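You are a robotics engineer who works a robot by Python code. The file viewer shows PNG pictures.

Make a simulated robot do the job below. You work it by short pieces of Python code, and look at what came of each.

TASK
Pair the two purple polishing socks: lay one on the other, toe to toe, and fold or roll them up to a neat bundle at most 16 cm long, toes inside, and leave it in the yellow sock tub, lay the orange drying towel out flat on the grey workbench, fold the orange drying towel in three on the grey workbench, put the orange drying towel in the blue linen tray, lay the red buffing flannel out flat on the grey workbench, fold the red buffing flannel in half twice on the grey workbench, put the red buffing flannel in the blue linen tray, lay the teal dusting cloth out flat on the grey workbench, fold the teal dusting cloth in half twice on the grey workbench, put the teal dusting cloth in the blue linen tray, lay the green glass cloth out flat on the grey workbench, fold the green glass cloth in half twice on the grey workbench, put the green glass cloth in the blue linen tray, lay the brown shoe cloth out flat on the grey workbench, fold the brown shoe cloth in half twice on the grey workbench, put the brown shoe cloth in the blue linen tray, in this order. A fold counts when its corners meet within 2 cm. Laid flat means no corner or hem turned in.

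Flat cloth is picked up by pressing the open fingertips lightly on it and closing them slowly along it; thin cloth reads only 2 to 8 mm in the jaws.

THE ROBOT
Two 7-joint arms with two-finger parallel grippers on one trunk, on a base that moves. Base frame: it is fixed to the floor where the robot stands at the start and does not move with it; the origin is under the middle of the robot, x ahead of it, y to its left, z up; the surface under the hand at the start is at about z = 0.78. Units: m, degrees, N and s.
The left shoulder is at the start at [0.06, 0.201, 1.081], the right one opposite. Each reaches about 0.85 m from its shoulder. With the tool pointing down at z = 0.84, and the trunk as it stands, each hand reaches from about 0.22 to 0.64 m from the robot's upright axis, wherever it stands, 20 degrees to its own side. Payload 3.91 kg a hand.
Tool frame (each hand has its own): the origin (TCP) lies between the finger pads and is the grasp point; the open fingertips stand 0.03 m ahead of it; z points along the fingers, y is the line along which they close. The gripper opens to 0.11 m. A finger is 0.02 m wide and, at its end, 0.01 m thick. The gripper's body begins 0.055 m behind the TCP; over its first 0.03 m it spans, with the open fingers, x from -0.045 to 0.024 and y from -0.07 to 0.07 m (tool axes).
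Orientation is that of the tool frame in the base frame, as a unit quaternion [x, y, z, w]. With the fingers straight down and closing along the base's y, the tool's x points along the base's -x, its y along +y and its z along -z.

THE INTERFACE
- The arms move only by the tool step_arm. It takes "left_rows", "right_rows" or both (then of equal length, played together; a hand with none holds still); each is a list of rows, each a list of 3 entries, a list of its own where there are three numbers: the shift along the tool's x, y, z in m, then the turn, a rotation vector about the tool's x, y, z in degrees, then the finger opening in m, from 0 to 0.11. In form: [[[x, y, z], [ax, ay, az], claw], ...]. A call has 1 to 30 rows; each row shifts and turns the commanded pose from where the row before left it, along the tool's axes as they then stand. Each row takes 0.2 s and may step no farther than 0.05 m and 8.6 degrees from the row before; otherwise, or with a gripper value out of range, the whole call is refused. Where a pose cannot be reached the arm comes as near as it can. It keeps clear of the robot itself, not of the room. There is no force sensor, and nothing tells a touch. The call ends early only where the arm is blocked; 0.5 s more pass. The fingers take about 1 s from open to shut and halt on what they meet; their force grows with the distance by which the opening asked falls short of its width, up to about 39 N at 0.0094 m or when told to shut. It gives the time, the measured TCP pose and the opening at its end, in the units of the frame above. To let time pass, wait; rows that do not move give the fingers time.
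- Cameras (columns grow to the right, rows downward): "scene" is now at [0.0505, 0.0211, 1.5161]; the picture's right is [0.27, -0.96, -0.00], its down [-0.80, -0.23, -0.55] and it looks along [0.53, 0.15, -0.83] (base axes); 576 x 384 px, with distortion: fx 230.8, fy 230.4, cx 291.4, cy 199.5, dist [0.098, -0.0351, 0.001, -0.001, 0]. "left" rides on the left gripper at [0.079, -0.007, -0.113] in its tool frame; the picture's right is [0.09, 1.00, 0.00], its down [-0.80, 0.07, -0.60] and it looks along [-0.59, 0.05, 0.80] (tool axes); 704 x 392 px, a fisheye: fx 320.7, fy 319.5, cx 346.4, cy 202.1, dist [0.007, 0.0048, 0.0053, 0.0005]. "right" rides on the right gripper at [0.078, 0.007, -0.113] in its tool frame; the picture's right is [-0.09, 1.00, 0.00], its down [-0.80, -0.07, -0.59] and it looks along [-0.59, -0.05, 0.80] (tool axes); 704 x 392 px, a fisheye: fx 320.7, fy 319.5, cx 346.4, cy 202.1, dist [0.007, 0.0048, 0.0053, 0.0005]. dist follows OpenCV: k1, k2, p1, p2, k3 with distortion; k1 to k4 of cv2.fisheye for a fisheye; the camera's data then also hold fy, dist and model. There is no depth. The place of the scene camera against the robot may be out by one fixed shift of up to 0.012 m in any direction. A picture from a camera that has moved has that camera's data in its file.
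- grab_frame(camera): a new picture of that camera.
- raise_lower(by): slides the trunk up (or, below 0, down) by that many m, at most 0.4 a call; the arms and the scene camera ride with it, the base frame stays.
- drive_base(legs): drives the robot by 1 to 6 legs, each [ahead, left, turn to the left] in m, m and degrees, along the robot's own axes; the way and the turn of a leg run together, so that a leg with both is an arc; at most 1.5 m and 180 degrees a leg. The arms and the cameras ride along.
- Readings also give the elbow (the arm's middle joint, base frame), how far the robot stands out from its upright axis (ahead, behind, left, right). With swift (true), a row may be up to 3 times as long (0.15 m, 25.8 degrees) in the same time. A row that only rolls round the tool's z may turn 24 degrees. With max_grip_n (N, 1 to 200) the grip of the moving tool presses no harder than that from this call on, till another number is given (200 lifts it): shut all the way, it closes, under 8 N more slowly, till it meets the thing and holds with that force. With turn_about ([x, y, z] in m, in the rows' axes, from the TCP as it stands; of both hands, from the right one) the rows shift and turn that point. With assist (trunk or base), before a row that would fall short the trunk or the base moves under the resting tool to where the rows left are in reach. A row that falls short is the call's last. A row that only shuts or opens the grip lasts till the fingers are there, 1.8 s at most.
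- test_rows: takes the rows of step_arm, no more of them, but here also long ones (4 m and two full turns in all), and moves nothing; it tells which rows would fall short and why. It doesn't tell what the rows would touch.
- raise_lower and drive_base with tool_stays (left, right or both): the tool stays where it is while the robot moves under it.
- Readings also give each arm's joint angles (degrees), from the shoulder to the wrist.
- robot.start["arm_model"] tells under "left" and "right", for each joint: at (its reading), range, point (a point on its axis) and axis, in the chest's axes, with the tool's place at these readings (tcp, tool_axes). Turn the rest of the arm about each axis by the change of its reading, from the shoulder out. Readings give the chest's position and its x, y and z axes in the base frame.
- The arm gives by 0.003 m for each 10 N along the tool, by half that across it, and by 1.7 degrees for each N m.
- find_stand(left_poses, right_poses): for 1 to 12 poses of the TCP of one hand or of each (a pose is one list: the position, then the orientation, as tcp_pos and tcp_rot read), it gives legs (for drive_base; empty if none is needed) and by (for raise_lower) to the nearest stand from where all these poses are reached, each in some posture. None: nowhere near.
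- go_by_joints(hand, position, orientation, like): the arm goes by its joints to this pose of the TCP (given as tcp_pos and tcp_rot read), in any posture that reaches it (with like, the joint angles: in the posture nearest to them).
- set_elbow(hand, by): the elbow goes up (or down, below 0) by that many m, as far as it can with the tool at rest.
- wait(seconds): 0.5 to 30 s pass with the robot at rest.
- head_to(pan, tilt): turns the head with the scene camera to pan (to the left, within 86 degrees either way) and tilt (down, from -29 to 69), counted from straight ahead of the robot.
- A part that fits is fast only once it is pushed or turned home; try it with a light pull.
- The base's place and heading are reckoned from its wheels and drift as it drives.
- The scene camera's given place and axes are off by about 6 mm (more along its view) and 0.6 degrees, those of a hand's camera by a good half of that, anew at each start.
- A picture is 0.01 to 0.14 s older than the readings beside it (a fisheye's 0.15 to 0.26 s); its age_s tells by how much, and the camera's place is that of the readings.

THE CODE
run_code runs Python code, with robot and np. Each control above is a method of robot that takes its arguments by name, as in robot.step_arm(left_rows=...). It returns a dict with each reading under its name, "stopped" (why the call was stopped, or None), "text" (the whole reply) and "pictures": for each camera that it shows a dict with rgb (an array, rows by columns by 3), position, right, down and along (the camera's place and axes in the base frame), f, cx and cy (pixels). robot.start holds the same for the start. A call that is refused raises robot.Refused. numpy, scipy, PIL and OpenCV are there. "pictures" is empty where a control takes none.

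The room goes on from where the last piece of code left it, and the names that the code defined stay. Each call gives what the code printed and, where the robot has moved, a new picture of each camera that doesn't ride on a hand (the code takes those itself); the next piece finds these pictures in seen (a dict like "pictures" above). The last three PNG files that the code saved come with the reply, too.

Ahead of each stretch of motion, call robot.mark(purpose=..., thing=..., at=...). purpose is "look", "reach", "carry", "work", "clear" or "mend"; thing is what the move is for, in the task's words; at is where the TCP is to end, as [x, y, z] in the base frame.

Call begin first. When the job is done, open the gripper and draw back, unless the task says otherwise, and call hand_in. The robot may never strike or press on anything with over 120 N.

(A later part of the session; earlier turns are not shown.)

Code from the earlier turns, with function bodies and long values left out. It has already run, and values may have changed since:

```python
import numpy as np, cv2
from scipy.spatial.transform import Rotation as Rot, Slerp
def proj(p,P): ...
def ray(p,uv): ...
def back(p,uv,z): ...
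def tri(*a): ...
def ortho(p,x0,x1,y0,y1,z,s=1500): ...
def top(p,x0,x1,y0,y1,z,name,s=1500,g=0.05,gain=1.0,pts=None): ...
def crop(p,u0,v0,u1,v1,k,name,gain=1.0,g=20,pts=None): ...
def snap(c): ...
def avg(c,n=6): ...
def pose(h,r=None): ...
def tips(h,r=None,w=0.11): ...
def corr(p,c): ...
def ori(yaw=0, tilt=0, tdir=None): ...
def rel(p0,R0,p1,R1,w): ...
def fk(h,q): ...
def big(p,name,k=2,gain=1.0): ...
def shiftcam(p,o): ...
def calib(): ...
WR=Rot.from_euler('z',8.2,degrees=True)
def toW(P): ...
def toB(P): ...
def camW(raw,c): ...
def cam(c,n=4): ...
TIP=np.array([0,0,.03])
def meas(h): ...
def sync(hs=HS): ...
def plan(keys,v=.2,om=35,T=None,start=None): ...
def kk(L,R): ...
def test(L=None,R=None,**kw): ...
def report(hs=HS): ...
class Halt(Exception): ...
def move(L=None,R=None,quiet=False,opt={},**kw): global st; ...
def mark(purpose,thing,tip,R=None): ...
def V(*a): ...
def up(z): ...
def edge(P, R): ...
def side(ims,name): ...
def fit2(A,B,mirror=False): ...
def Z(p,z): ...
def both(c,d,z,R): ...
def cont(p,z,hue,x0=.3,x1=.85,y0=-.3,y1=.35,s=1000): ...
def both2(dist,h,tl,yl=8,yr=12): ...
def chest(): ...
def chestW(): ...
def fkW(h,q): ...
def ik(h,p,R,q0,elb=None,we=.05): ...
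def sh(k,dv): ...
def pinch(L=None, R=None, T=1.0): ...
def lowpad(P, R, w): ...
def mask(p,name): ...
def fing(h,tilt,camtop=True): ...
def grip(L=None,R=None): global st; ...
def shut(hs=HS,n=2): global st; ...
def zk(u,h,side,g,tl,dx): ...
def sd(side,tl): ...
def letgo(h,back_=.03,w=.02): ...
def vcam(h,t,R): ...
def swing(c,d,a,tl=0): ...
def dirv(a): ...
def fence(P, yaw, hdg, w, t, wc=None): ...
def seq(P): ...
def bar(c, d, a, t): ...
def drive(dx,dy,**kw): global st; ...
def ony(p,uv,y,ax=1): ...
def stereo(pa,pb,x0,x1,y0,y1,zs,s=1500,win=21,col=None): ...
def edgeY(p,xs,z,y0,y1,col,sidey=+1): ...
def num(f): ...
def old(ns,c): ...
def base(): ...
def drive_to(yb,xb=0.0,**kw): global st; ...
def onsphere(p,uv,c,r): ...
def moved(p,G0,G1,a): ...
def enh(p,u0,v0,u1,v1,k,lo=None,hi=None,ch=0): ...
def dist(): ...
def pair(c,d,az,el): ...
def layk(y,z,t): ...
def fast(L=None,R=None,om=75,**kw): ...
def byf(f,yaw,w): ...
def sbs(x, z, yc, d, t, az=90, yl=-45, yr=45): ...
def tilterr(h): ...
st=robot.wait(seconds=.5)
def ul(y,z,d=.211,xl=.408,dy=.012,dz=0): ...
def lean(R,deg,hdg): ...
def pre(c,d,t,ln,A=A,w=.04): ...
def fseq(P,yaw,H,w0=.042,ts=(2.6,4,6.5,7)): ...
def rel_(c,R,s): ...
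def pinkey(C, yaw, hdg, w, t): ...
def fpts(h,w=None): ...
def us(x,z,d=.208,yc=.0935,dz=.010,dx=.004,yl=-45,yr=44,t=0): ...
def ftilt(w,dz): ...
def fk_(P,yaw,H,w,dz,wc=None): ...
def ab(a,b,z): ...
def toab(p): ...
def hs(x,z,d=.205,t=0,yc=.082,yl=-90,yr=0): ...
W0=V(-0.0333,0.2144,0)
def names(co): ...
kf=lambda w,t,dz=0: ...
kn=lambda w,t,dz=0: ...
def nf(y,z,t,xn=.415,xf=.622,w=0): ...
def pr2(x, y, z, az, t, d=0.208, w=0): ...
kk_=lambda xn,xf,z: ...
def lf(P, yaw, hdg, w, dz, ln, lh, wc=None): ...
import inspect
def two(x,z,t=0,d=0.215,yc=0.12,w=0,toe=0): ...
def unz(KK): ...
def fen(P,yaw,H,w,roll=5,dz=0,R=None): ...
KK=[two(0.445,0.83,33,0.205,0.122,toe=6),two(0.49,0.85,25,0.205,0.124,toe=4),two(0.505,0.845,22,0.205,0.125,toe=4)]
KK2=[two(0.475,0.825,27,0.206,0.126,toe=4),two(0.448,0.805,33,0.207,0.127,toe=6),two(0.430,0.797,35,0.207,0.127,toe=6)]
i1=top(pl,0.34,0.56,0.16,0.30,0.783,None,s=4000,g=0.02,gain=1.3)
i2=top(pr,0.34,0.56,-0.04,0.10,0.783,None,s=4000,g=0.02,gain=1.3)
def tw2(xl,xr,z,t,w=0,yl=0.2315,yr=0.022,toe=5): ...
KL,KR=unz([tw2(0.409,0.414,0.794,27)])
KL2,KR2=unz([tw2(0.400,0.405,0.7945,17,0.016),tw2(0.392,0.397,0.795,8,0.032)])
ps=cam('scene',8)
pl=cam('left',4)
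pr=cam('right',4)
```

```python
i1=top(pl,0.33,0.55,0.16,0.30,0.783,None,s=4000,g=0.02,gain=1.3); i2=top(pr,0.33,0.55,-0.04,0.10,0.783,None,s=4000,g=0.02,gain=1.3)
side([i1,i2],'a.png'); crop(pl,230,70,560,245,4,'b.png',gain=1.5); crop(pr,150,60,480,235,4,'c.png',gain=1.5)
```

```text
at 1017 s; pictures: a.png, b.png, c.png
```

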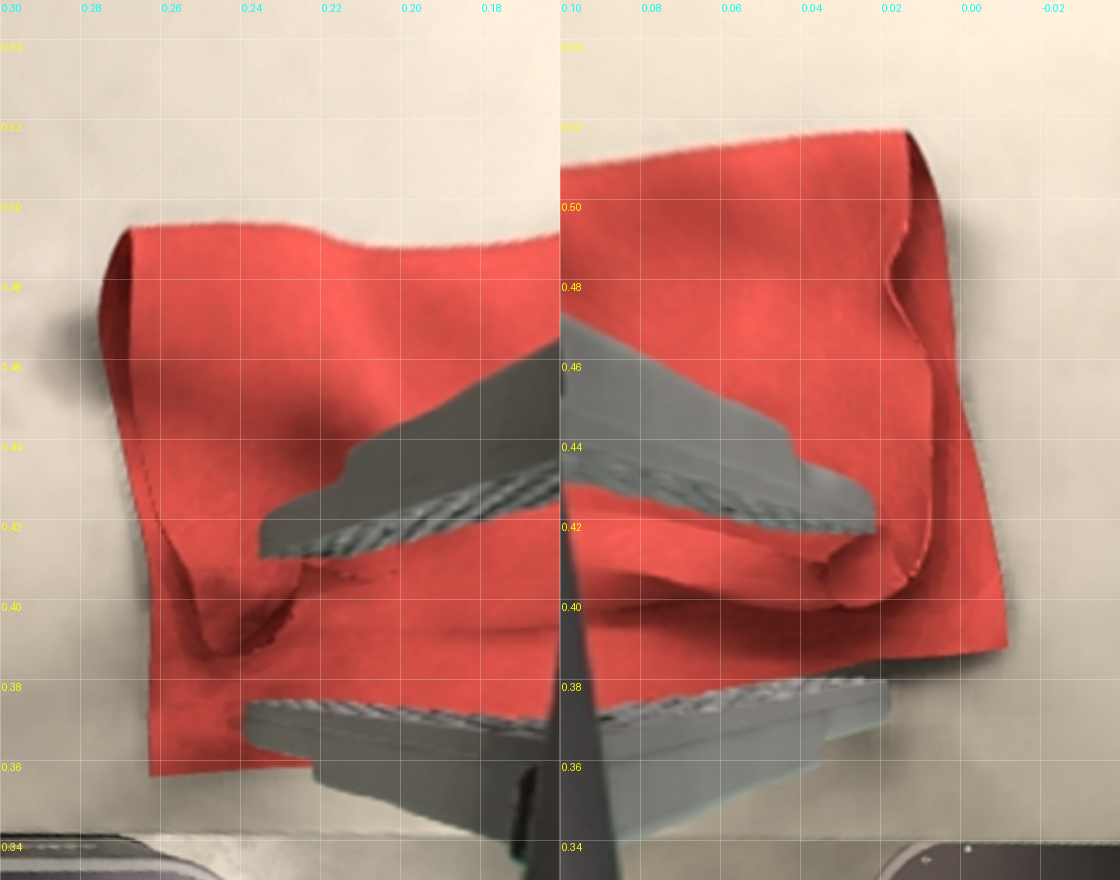

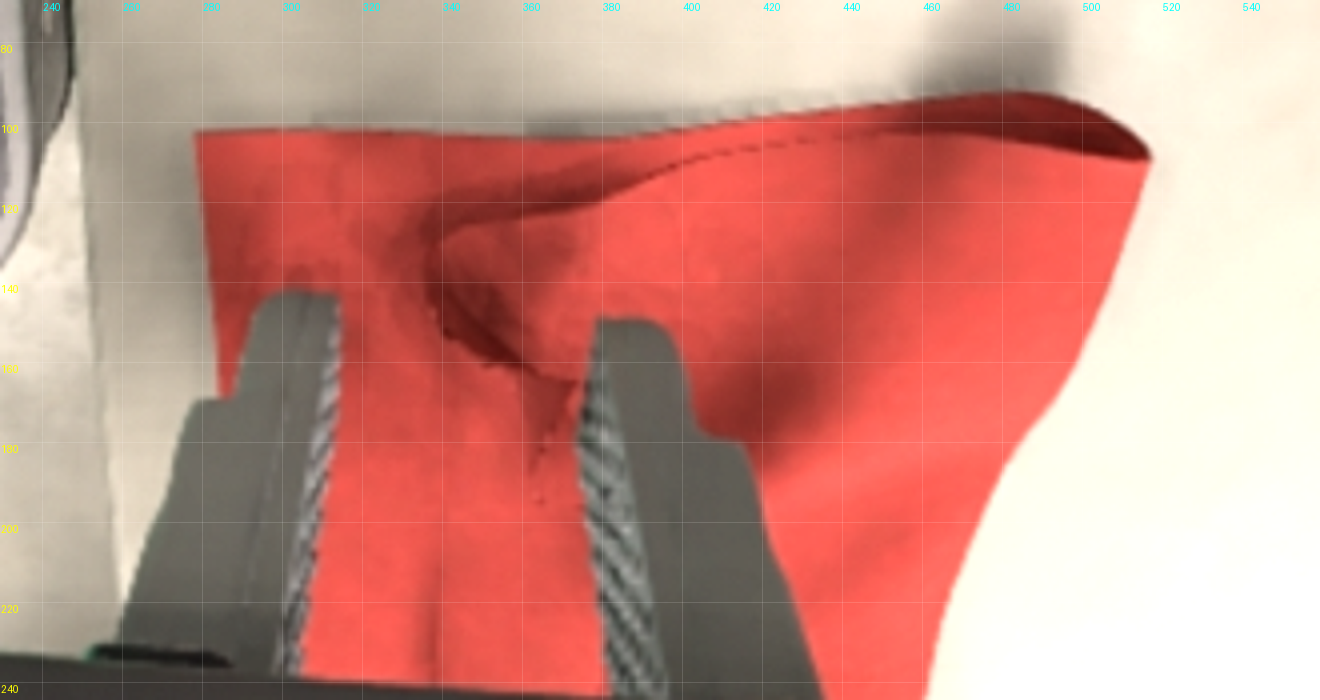

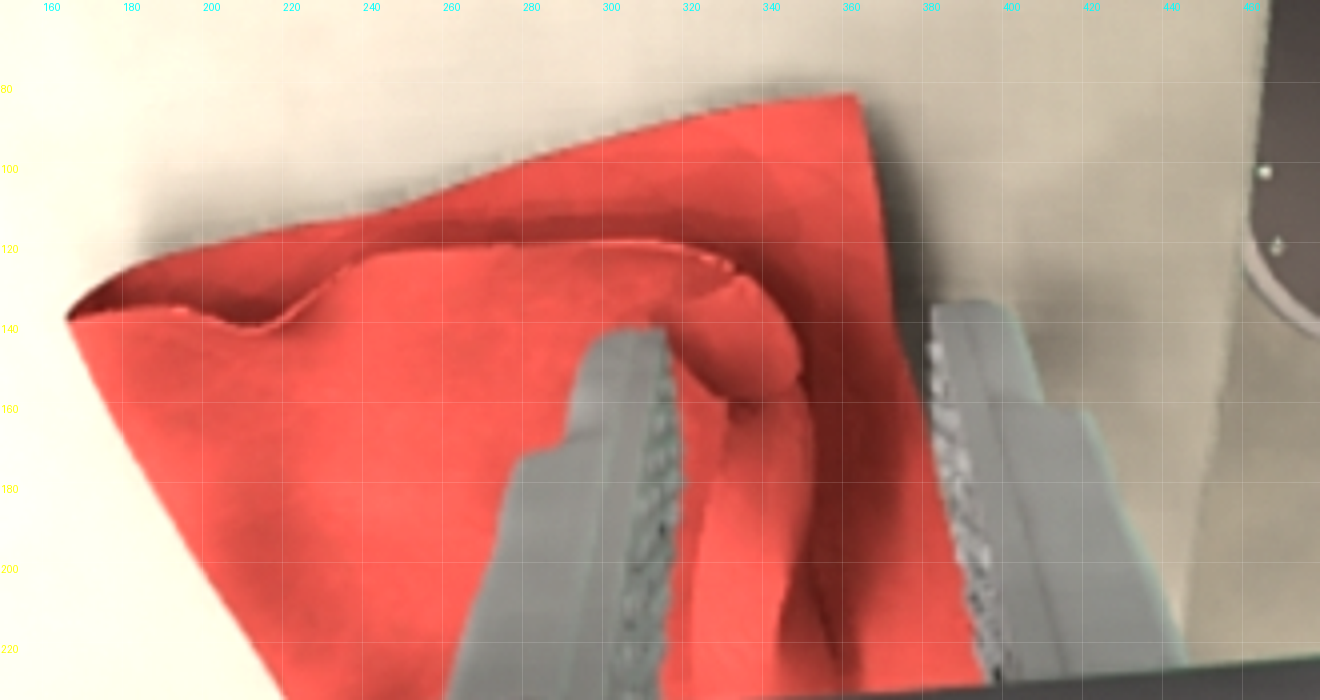

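```python
def pf(h,P,t,w,yaw=None):
    # key from the far finger's pad edge
    R=ori(-90 if h=='l' else 90,t,0) if yaw is None else ori(yaw,t,0)
    y=R.as_matrix()[:,1]; y=y if y[0]>0 else -y
    return (np.array(P)-y*w/2,R,w)
KL=[pf('l',(0.418,0.231,0.798),-8,0.048),pf('l',(0.428,0.231,0.7895),-25,0.06)]
KR=[pf('r',(0.425,0.023,0.798),-8,0.048),pf('r',(0.436,0.023,0.7905),-25,0.06)]
KL2=[pf('l',(0.392,0.236,0.788),-25,0.06),pf('l',(0.356,0.243,0.7875),-20,0.06)]
KR2=[pf('r',(0.402,0.019,0.789),-25,0.06),pf('r',(0.368,0.013,0.788),-20,0.06)]
if test(KL+KL2,KR+KR2,v=0.06):
    move(KL,KR,v=0.06)
pl=cam('left',4); pr=cam('right',4)
crop(pl,230,70,560,245,4,'b.png',gain=1.5); crop(pr,150,60,480,235,4,'c.png',gain=1.5)
```

```text
test 13 every row is in reach
t 1019.7 rows 7
left tip [0.3996 0.2306 0.8006] err mm [-1.2 -0.4 -1.6] deg 0.1 w 0.0598 q [-44.1, 76.1, -55.8, 92.1, -138.3, -68.5, 70.9] elb [0.29 0.13 1.23]
right tip [0.4085 0.0229 0.803 ] err mm [-0.3 -0.1 -0.2] deg 0.2 w 0.06 q [11.8, 64.5, 31.9, 89.6, -43.8, 71.4, -44.6] elb [ 0.36 -0.19  1.2 ]
at 1020 s; pictures: scene, b.png, c.png
```

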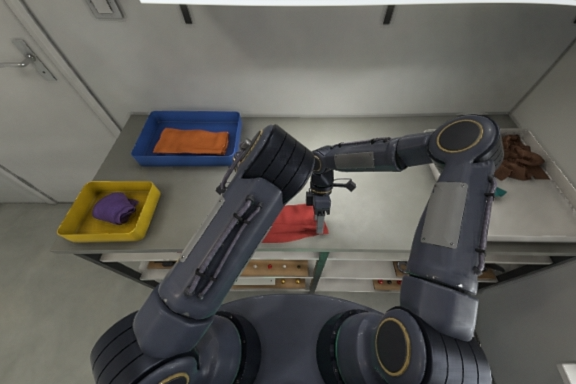

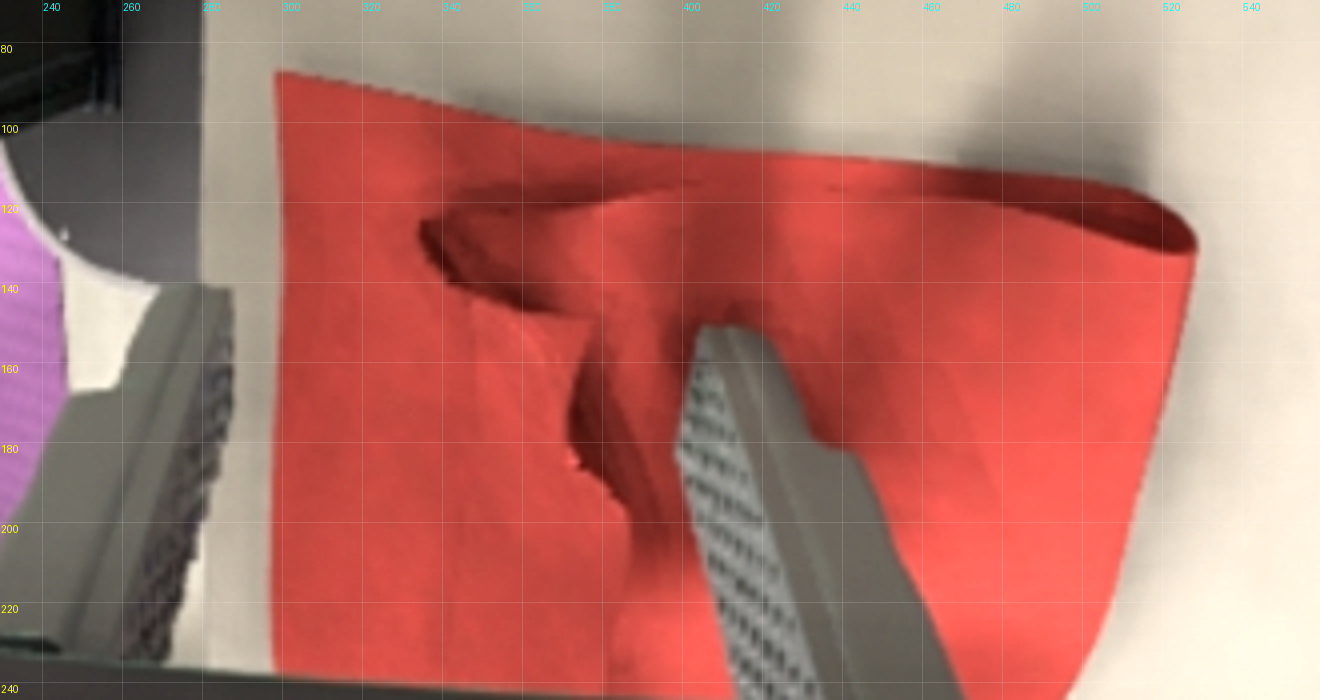

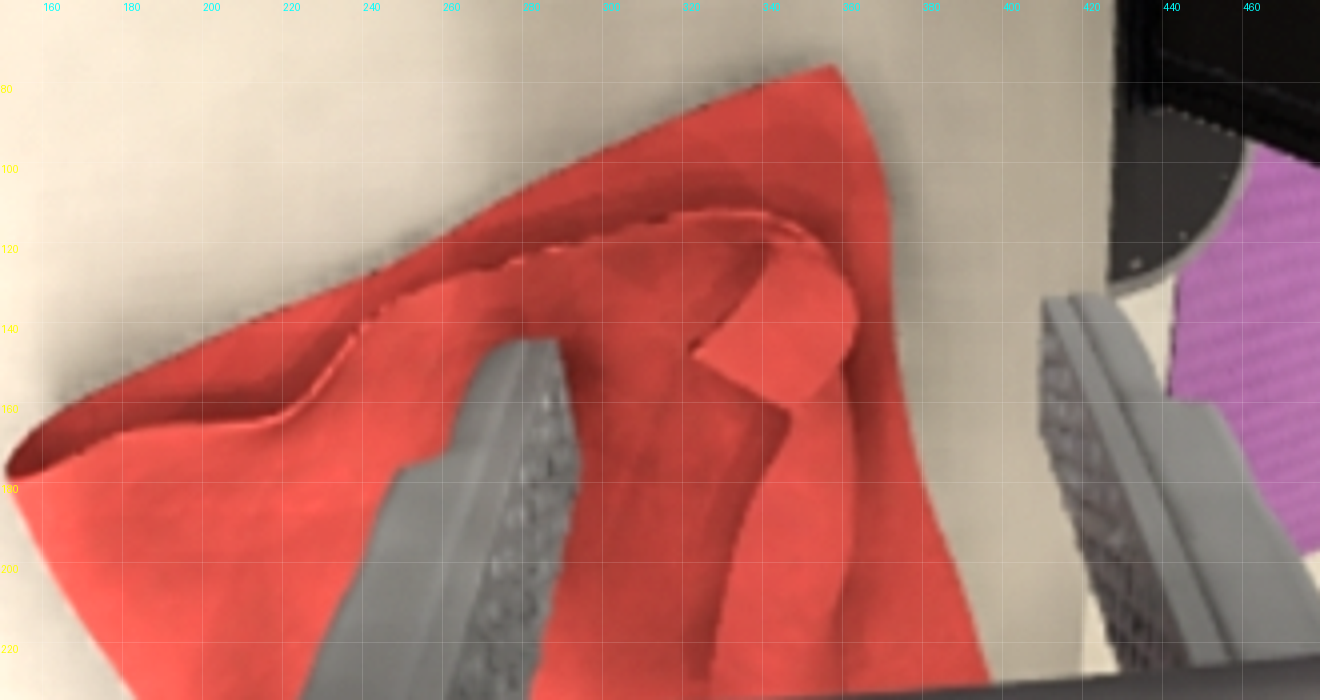

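```python
move(KL2,KR2,v=0.06,quiet=True)
KL=[pf('l',(0.358,0.243,0.81),-15,0.05),pf('l',(0.41,0.235,0.835),-5,0.04)]
KR=[pf('r',(0.37,0.013,0.81),-15,0.05),pf('r',(0.42,0.02,0.835),-5,0.04)]
if test(KL,KR,v=0.1): move(KL,KR,v=0.1)
pl=cam('left',4); pr=cam('right',4)
crop(pl,200,70,530,245,4,'b.png',gain=1.4); crop(pr,180,60,510,235,4,'c.png',gain=1.4)
i1=top(pl,0.31,0.53,0.16,0.30,0.783,None,s=4000,g=0.02,gain=1.3); i2=top(pr,0.31,0.53,-0.04,0.10,0.783,None,s=4000,g=0.02,gain=1.3)
side([i1,i2],'a.png')
```

```text
test 6 every row is in reach
t 1024.2 rows 6
left tip [0.3896 0.2349 0.8357] err mm [-0.4 -0.1 -1. ] deg 0.2 w 0.04 q [-56.3, 64.7, -59.6, 112.9, -130.3, -46.1, 62.3] elb [0.23 0.13 1.31]
right tip [0.4005 0.02   0.8375] err mm [0.4 0.  0.8] deg 0.3 w 0.0403 q [9.8, 49.8, 30.8, 110.0, -56.1, 52.4, -29.4] elb [ 0.31 -0.2   1.27]
at 1024 s; pictures: scene, b.png, c.png, a.png
```

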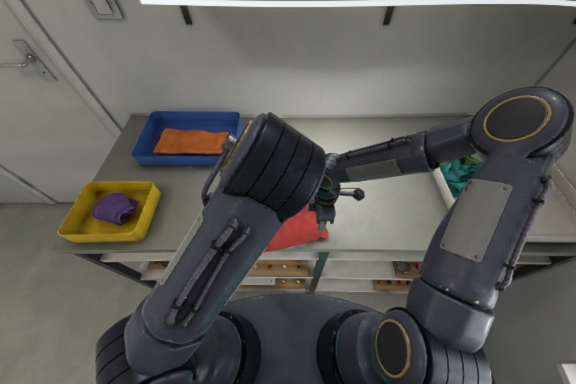

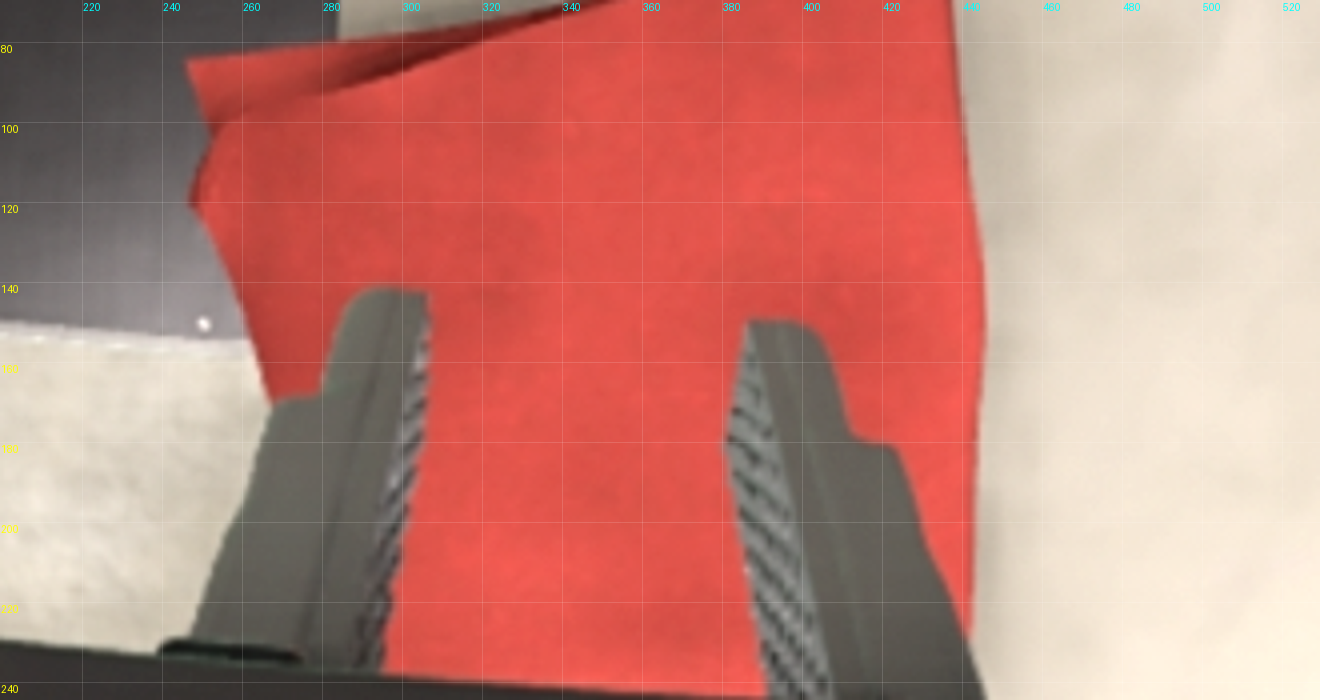

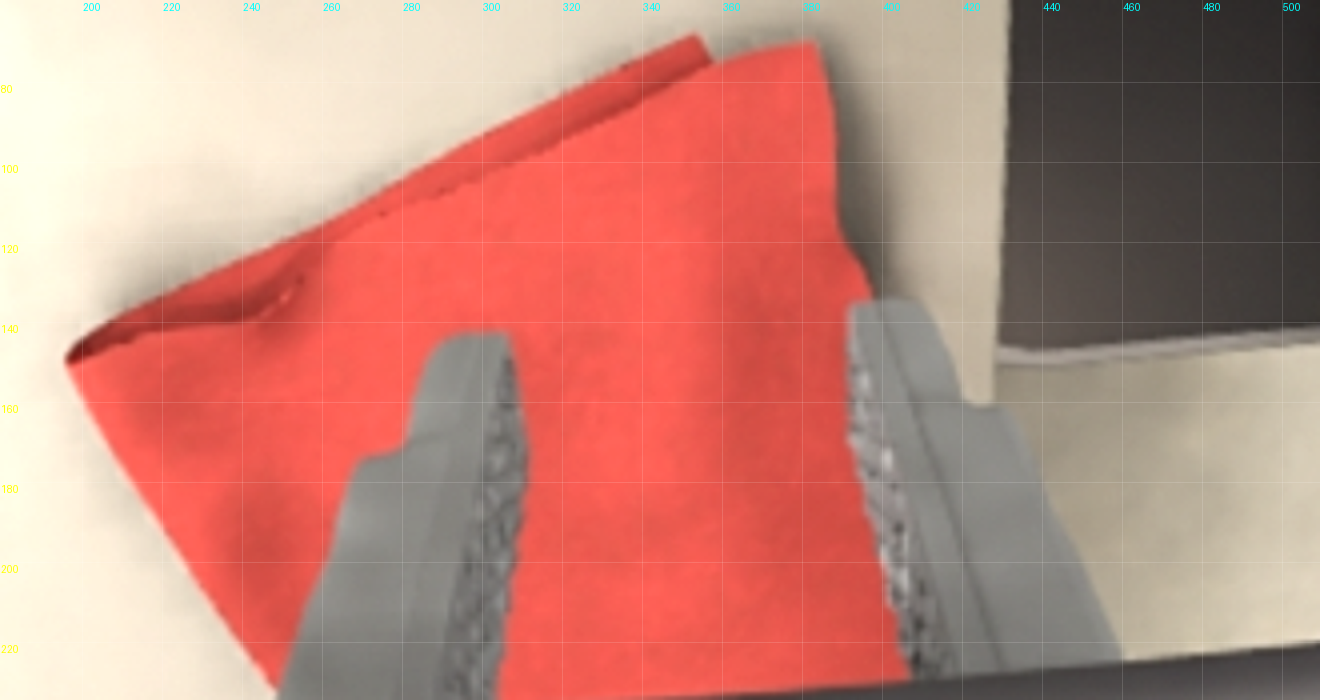

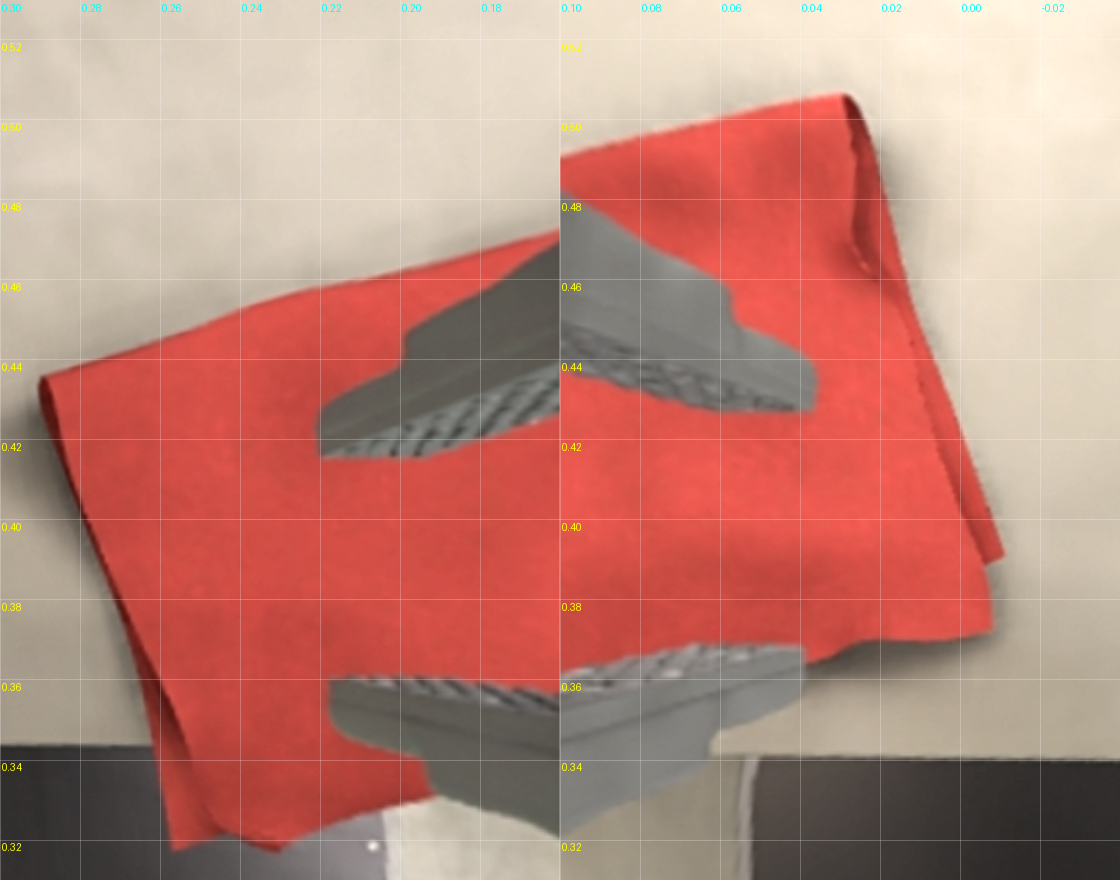

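```python
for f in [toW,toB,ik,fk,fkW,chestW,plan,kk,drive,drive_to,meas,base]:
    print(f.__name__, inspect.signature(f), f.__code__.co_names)
print(W0,WR.as_rotvec() if hasattr(WR,'as_rotvec') else WR,TIP)
print(list(st.keys()))
print(st['text'][:2500] if 'text' in st else '')
```

```text
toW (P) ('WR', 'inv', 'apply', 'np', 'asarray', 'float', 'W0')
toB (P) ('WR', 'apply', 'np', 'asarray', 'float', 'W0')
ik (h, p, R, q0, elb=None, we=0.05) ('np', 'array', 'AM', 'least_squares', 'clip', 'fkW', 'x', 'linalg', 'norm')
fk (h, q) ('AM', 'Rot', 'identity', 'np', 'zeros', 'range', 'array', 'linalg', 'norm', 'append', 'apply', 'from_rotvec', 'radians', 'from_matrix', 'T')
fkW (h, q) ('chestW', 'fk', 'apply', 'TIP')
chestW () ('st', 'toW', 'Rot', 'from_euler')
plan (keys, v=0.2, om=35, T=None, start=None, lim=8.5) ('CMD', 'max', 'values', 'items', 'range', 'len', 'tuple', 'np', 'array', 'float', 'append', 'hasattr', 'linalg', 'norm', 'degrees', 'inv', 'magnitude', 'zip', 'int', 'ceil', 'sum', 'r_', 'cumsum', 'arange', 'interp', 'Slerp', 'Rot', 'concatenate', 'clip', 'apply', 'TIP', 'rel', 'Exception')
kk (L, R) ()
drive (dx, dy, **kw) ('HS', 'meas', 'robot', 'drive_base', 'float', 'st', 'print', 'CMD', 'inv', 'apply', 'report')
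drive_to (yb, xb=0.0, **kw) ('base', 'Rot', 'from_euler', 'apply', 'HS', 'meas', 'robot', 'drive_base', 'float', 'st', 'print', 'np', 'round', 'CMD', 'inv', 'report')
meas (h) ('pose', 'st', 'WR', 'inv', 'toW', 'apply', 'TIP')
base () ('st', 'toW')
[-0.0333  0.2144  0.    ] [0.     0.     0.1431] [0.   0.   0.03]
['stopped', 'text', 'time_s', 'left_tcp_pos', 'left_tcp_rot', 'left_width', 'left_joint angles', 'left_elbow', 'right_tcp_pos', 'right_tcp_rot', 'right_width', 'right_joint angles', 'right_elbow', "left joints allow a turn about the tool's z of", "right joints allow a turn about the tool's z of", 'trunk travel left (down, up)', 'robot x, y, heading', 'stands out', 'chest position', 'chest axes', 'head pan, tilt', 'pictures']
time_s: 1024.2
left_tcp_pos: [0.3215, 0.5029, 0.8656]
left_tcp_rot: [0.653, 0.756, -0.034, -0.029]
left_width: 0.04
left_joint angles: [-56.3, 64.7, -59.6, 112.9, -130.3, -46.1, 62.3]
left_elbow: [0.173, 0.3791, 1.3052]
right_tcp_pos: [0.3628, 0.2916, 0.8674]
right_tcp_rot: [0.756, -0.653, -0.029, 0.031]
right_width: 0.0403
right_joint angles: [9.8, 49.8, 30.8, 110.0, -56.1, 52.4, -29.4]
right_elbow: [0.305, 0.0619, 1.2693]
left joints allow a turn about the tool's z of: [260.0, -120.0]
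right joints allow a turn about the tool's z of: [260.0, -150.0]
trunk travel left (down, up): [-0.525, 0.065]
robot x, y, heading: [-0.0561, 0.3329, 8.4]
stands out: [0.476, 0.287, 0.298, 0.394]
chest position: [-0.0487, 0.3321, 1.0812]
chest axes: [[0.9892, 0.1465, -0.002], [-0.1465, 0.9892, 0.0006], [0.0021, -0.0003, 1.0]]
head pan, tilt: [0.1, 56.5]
at 1024 s; pictures: none, as the robot has not moved
```

```python
def hz(hd,t,roll,yaw=-90):
    return ori(yaw+hd,t,hd)*Rot.from_rotvec([0,0,np.radians(roll)])
r=ik('left',V(0.5,0.2,0.85),ori(-90,0),np.array([0,60,20,75,-45,60,-45.])); print(r)
print(hz(14,75,90).as_matrix())
```

```text
(array([ -0.5551,  54.0785,  20.9459,  90.5786, -47.1068,  53.8184, -41.9406]), np.float64(5.604651192186871e-07), array([[0.0591, 0.2655, 0.9303],
       [0.0586, 0.3208, 1.0815],
       [0.1405, 0.3407, 1.1378],
       [0.3317, 0.3873, 1.2692],
       [0.3855, 0.3274, 1.2102],
       [0.5   , 0.2   , 1.085 ],
       [0.5   , 0.2   , 1.015 ]]))
[[ 0.2511  0.2419  0.9372]
 [ 0.0626 -0.9703  0.2337]
 [ 0.9659  0.     -0.2588]]
at 1024 s; pictures: none, as the robot has not moved
```

```python
def chain(h,keys,q0,b=0.0,dy=0.0,elb=None,pr_=True):
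    q=np.array(q0,float); out=[]
    for P,R,*_ in keys:
        q,e,pts=ik(h,np.array(P)+V(b,-dy,0),R,q,elb=elb)
        out.append(q)
        if pr_: print(np.round(P,3),'q',np.round(q),'e',round(float(e),4),'elb',(pts[3]-V(b,-dy,0)).round(2),'wr',(pts[5]-V(b,-dy,0)).round(2))
    return out
path=[(V(0.338,0.232,0.783),0),(V(0.342,0.22,0.82),20),(V(0.35,0.18,0.86),55),(V(0.362,0.125,0.875),90),(V(0.378,0.07,0.85),120),(V(0.39,0.03,0.81),140)]
for b in [0.15,0.22]:
  for yaw,q0 in [(-90,[10,60,10,130,-160,70,60]),(90,[10,60,10,130,-160,70,-120]),(-90,[10,60,10,130,20,-70,-120])]:
    print('b',b,'yaw',yaw)
    chain('left',[(P,hz(14,72,r,yaw)) for P,r in path],q0,b)
```

```text
b 0.15 yaw -90
[0.338 0.232 0.783] q [  -0.   87.   12.  117. -157.  104.   68.] e 0.0 elb [0.25 0.33 1.1 ] wr [0.12 0.18 0.86]
[0.342 0.22  0.82 ] q [  -8.   80.   11.  120. -149.  100.   51.] e 0.0 elb [0.24 0.3  1.15] wr [0.13 0.17 0.89]
[0.35 0.18 0.86] q [ -20.   74.   10.  119. -137.   93.   16.] e 0.0 elb [0.21 0.25 1.21] wr [0.13 0.13 0.93]
[0.362 0.125 0.875] q [ -31.   74.    8.  111. -127.   87.  -21.] e 0.0 elb [0.19 0.2  1.23] wr [0.15 0.07 0.95]
[0.378 0.07  0.85 ] q [ -38.   80.    6.   98. -121.   81.  -54.] e 0.0 elb [0.17 0.15 1.2 ] wr [0.16 0.02 0.92]
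[0.39 0.03 0.81] q [ -41.   89.    3.   85. -118.   78.  -76.] e 0.0 elb [0.16 0.11 1.16] wr [ 0.17 -0.02  0.88]
b 0.15 yaw 90
[0.338 0.232 0.783] q [  -0.   87.   12.  117. -157.  104. -112.] e 0.0 elb [0.25 0.33 1.1 ] wr [0.12 0.18 0.86]
[0.342 0.22  0.82 ] q [  -8.   80.   11.  120. -149.  100. -129.] e 0.0 elb [0.24 0.3  1.15] wr [0.13 0.17 0.89]
[0.35 0.18 0.86] q [ -25.   73.    5.  119. -134.   90. -160.] e 0.0 elb [0.2  0.23 1.22] wr [0.13 0.13 0.93]
[0.362 0.125 0.875] q [ -83.   93.  -47.  111. -103.   30. -172.] e 0.0 elb [-0.05 -0.    1.18] wr [0.15 0.07 0.95]
[0.378 0.07  0.85 ] q [ -98.  118.  -66.   99. -164.   -8. -121.] e 0.0022 elb [-0.13 -0.01  1.03] wr [0.16 0.02 0.93]
[0.39 0.03 0.81] q [ -93.  118.  -66.   88. -164.  -13. -142.] e 0.0086 elb [-0.11 -0.01  1.03] wr [ 0.18 -0.02  0.91]
b 0.15 yaw -90
[0.338 0.232 0.783] q [  -0.   87.   12.  117.   23. -104. -112.] e 0.0 elb [0.25 0.33 1.1 ] wr [0.12 0.18 0.86]
[0.342 0.22  0.82 ] q [  -8.   80.   11.  120.   31. -100. -129.] e 0.0 elb [0.24 0.3  1.15] wr [0.13 0.17 0.89]
[0.35 0.18 0.86] q [ -24.   73.    6.  119.   45.  -90. -161.] e 0.0 elb [0.2  0.23 1.22] wr [0.13 0.13 0.93]
[0.362 0.125 0.875] q [ -84.   93.  -47.  111.   77.  -30. -172.] e 0.0 elb [-0.05 -0.    1.18] wr [0.15 0.07 0.95]
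[0.378 0.07  0.85 ] q [-97. 118. -65.  98.  -6.   9. -99.] e 0.0 elb [-0.13 -0.01  1.03] wr [0.16 0.02 0.92]
[0.39 0.03 0.81] q [ -92.  118.  -60.   85.  -27.   19. -100.] e 0.0 elb [-0.1  -0.01  1.03] wr [ 0.17 -0.02  0.88]
b 0.22 yaw -90
[0.338 0.232 0.783] q [   0.   83.   11.  107. -158.   91.   63.] e 0.0 elb [0.17 0.34 1.12] wr [0.12 0.18 0.86]
[0.342 0.22  0.82 ] q [  -7.   77.    9.  109. -151.   87.   45.] e 0.0 elb [0.17 0.31 1.17] wr [0.13 0.17 0.89]
[0.35 0.18 0.86] q [ -19.   72.    6.  108. -139.   81.   11.] e 0.0 elb [0.14 0.26 1.22] wr [0.13 0.13 0.93]
[0.362 0.125 0.875] q [ -30.   73.    2.  100. -129.   75.  -27.] e 0.0 elb [0.12 0.2  1.23] wr [0.15 0.07 0.95]
[0.378 0.07  0.85 ] q [ -36.   81.   -0.   87. -122.   71.  -60.] e 0.0 elb [0.11 0.15 1.2 ] wr [0.16 0.02 0.92]
[0.39 0.03 0.81] q [ -39.   91.   -2.   74. -118.   68.  -83.] e 0.0 elb [0.1  0.12 1.15] wr [ 0.17 -0.02  0.88]
b 0.22 yaw 90
[0.338 0.232 0.783] q [   0.   83.   11.  107. -158.   91. -117.] e 0.0 elb [0.17 0.34 1.12] wr [0.12 0.18 0.86]
[0.342 0.22  0.82 ] q [  -7.   77.    9.  109. -151.   87. -135.] e 0.0 elb [0.17 0.31 1.17] wr [0.13 0.17 0.89]
[0.35 0.18 0.86] q [ -19.   72.    6.  108. -139.   81. -169.] e 0.0 elb [0.14 0.26 1.22] wr [0.13 0.13 0.93]
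[0.362 0.125 0.875] q [ -77.   99.  -56.  100. -105.   21. -172.] e 0.0 elb [-0.09 -0.    1.14] wr [0.15 0.07 0.95]
[0.378 0.07  0.85 ] q [ -84.  118.  -73.   88. -164.   -8. -126.] e 0.0026 elb [-0.13 -0.01  1.03] wr [0.16 0.02 0.93]
[0.39 0.03 0.81] q [ -80.  118.  -72.   77. -164.  -13. -146.] e 0.0091 elb [-0.11 -0.01  1.03] wr [ 0.18 -0.02  0.92]
b 0.22 yaw -90
[0.338 0.232 0.783] q [   0.   83.   11.  107.   22.  -91. -117.] e 0.0 elb [0.17 0.34 1.12] wr [0.12 0.18 0.86]
[0.342 0.22  0.82 ] q [  -7.   77.    9.  109.   29.  -87. -135.] e 0.0 elb [0.17 0.31 1.17] wr [0.13 0.17 0.89]
[0.35 0.18 0.86] q [ -23.   72.    1.  108.   43.  -78. -166.] e 0.0 elb [0.13 0.24 1.22] wr [0.13 0.13 0.93]
[0.362 0.125 0.875] q [ -77.   99.  -56.  100.   75.  -21. -172.] e 0.0 elb [-0.09 -0.    1.14] wr [0.15 0.07 0.95]
[0.378 0.07  0.85 ] q [-84. 118. -71.  87. -12.   8. -98.] e 0.0 elb [-0.13 -0.01  1.03] wr [0.16 0.02 0.92]
[0.39 0.03 0.81] q [ -78.  118.  -66.   74.  -30.   19. -103.] e 0.0 elb [-0.1  -0.01  1.03] wr [ 0.17 -0.02  0.88]
at 1024 s; pictures: none, as the robot has not moved
```

```python
big(pl,'a.png',2); big(pr,'b.png',2)
```

```text
at 1024 s; pictures: a.png, b.png
```

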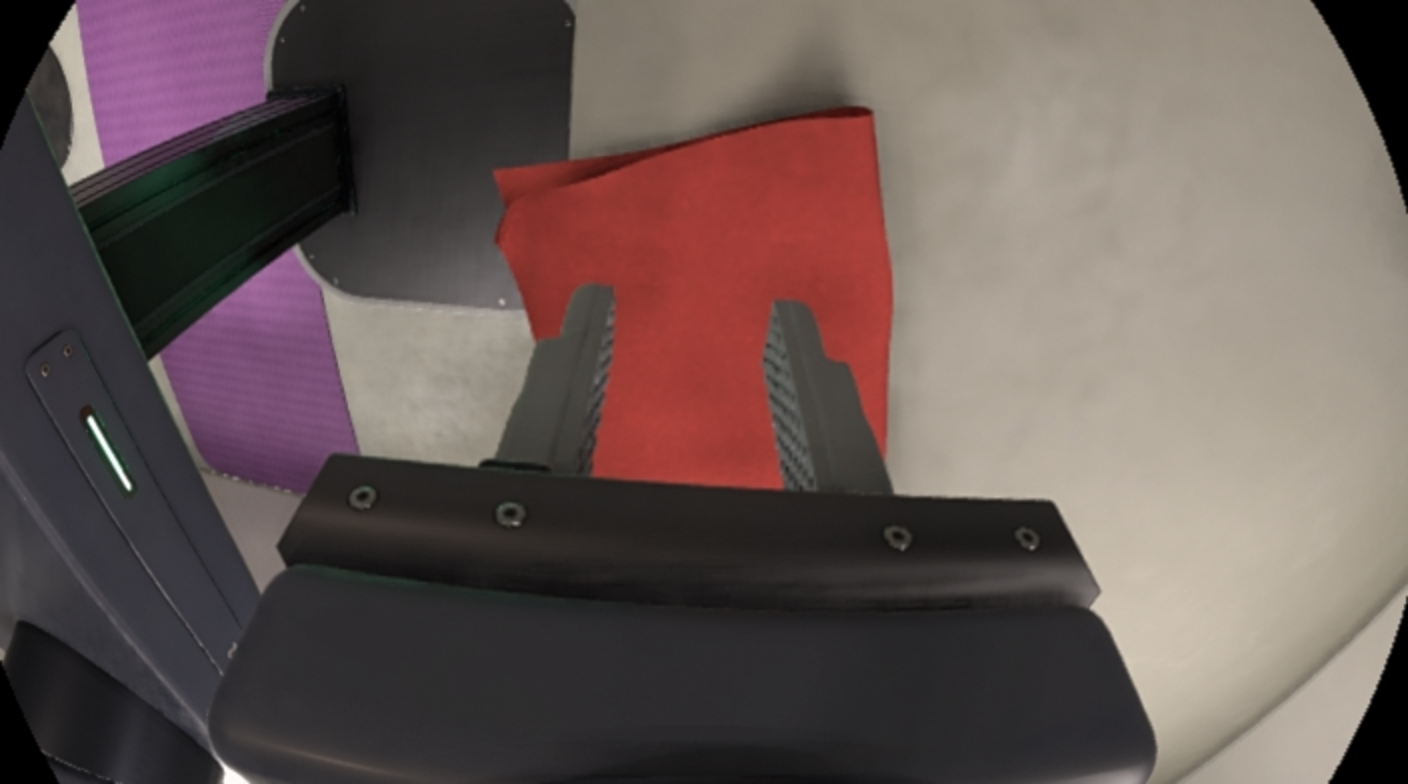

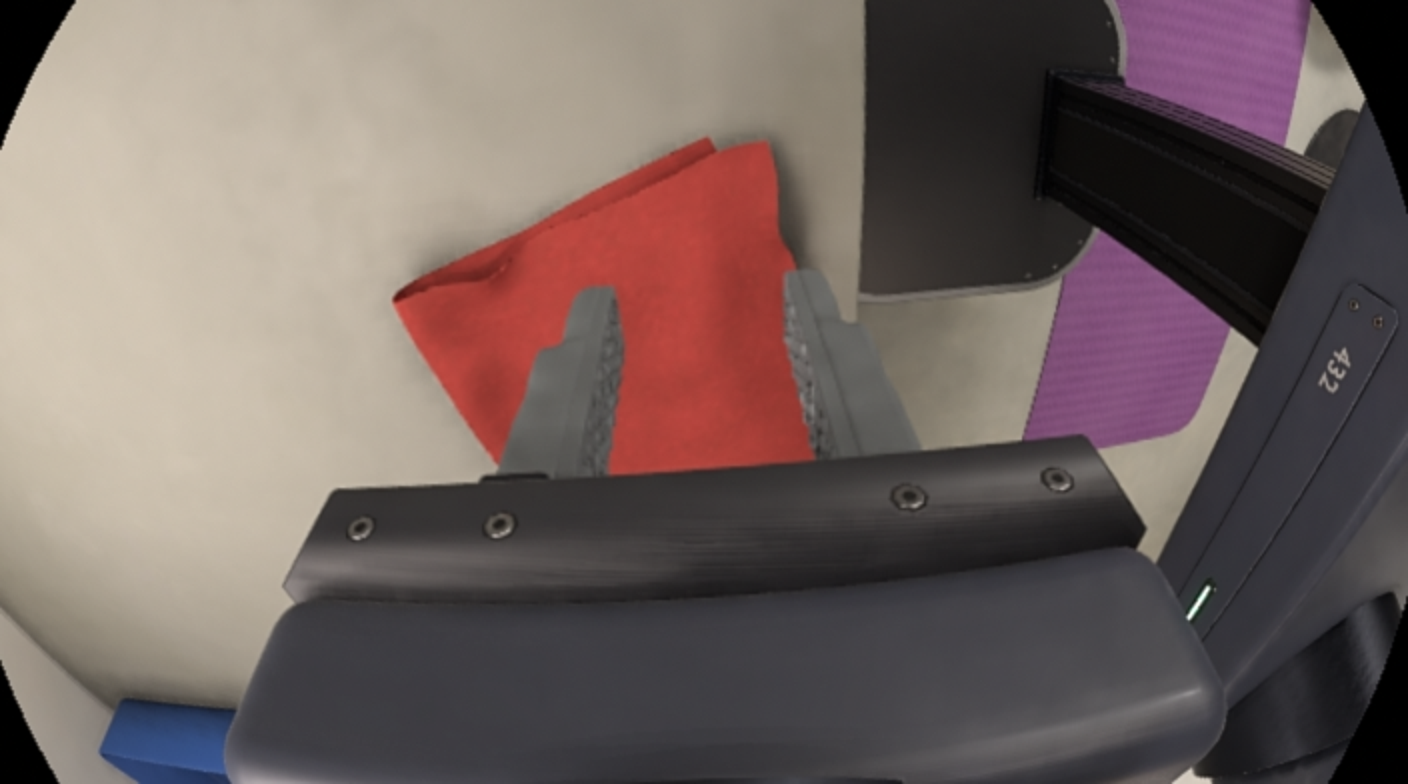

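```python
for p_,uv in [(pl,(36,55)),(pl,(50,80)),(pl,(178,220)),(pr,(657,70)),(pr,(515,210)),(pr,(598,210))]: print(uv,back(p_,uv,0.0).round(2))
R_=ori(106,0); C_=V(0.473,0.026,0.7852)
K=[(C_+V(-0.02,0,0.035),ori(100,0),0.06),(C_+V(0,0,0.012),R_,0.066),(C_,R_,0.066)]
mark('mend','red buffing flannel',C_,R_)
move(None,K,v=0.1)
pr=cam('right',4); crop(pr,230,70,560,245,4,'a.png',gain=1.4)
move(None,[(C_,R_,0.032)],T=[1.0])
pr=cam('right',4); crop(pr,230,40,560,245,4,'b.png',gain=1.4)
top(pr,0.34,0.54,-0.04,0.10,0.783,'c.png',s=4000,g=0.02,gain=1.3)
```

```text
(36, 55) [-1.07  0.19  0.  ]
(50, 80) [-1.    0.06  0.  ]
(178, 220) [-0.39 -0.63 -0.  ]
(657, 70) [-1.12  0.14  0.  ]
(515, 210) [-0.38  0.84  0.  ]
(598, 210) [-1.    0.95  0.  ]
t 1026.8 rows 7
right tip [0.4736 0.0269 0.7884] err mm [0.6 0.9 3.2] deg 0.2 w 0.0652 q [9.8, 60.9, 29.0, 97.4, -65.2, 51.3, -45.3] elb [ 0.35 -0.19  1.22]
t 1039.1 rows 7
right tip [0.4727 0.0259 0.7856] err mm [-0.3 -0.1  0.4] deg 0.5 w 0.0325 q [10.1, 60.9, 29.1, 97.3, -65.1, 51.1, -46.1] elb [ 0.35 -0.18  1.22]
at 1039 s; pictures: scene, a.png, b.png, c.png
```

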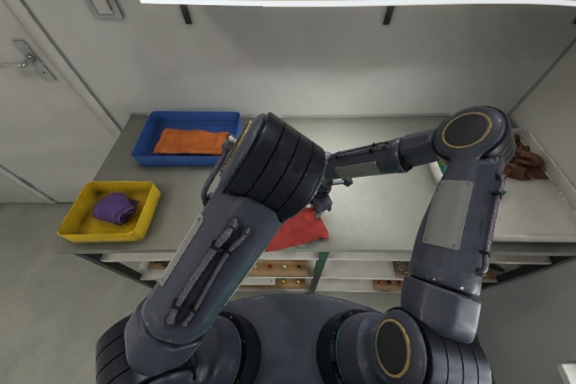

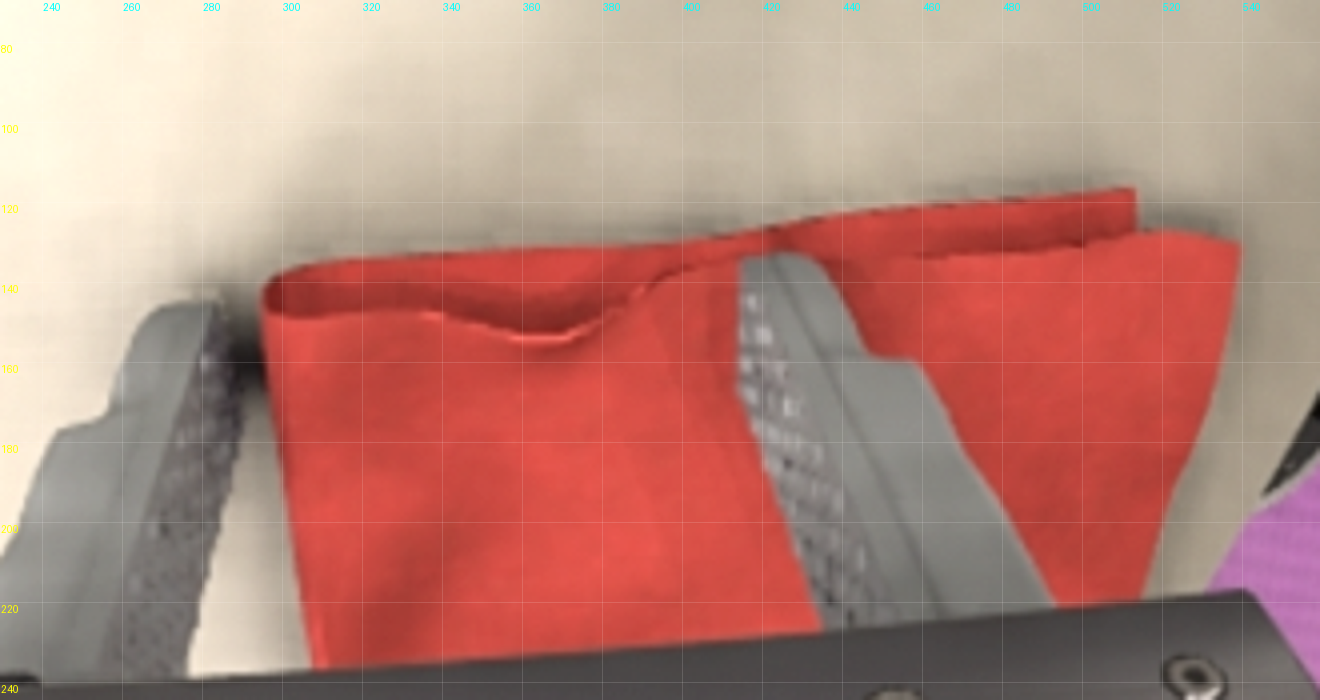

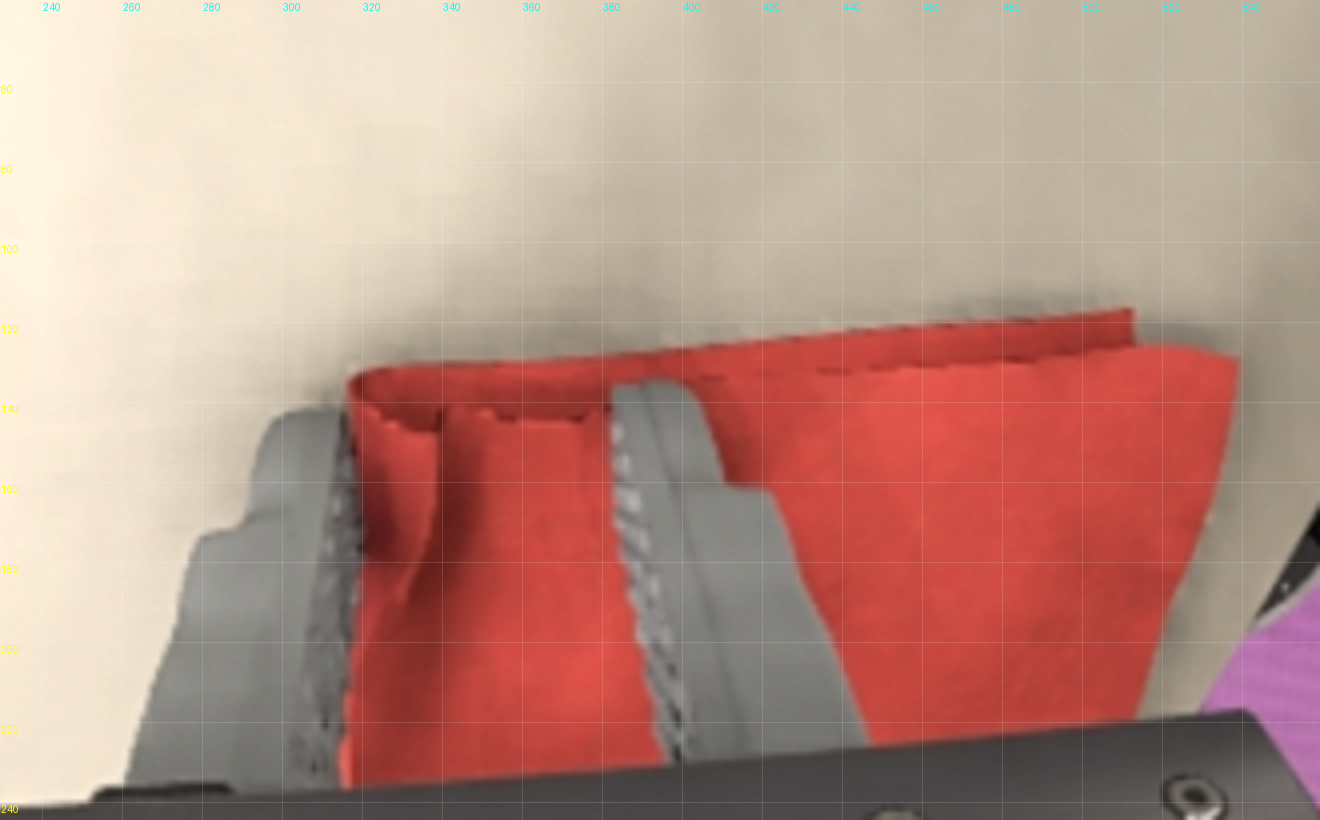

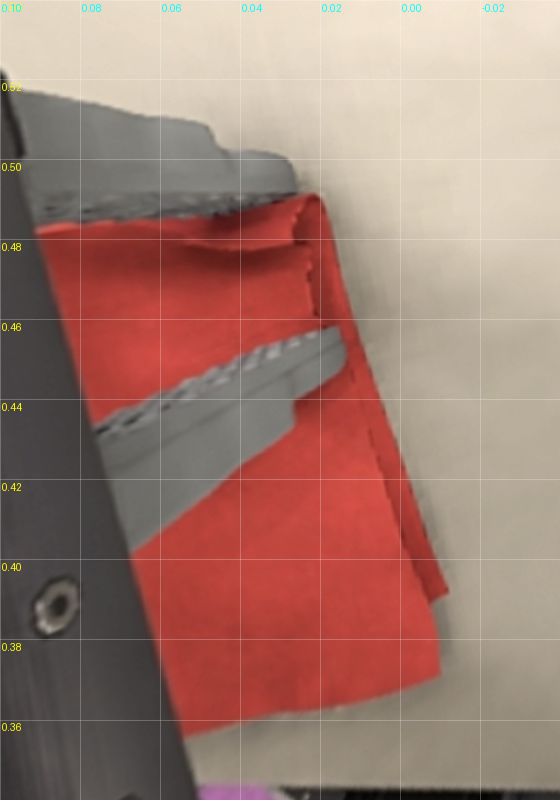

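```python
R_=ori(106,0)
K=[(C_+V(0.012,0.003,0),R_,0.04),(C_+V(0.022,0.006,0.002),R_,0.04),(C_+V(0.01,0,0.025),R_,0.03),(V(0.425,-0.018,0.805),R_,0.012),(V(0.402,-0.024,0.79),R_,0.012)]
if test(None,K,v=0.07): move(None,K,v=0.07)
pr=cam('right',4); crop(pr,130,70,460,245,4,'b.png',gain=1.4)
top(pr,0.34,0.54,-0.04,0.10,0.782,'c.png',s=4500,g=0.01,gain=1.3)
```

```text
test 13 every row is in reach
t 1042.6 rows 13
right tip [ 0.4011 -0.0256  0.7906] err mm [-0.9 -1.6  0.6] deg 0.3 w 0.0119 q [15.5, 51.3, 26.2, 115.3, -70.9, 43.3, -39.0] elb [ 0.31 -0.22  1.25]
at 1043 s; pictures: scene, b.png, c.png
```

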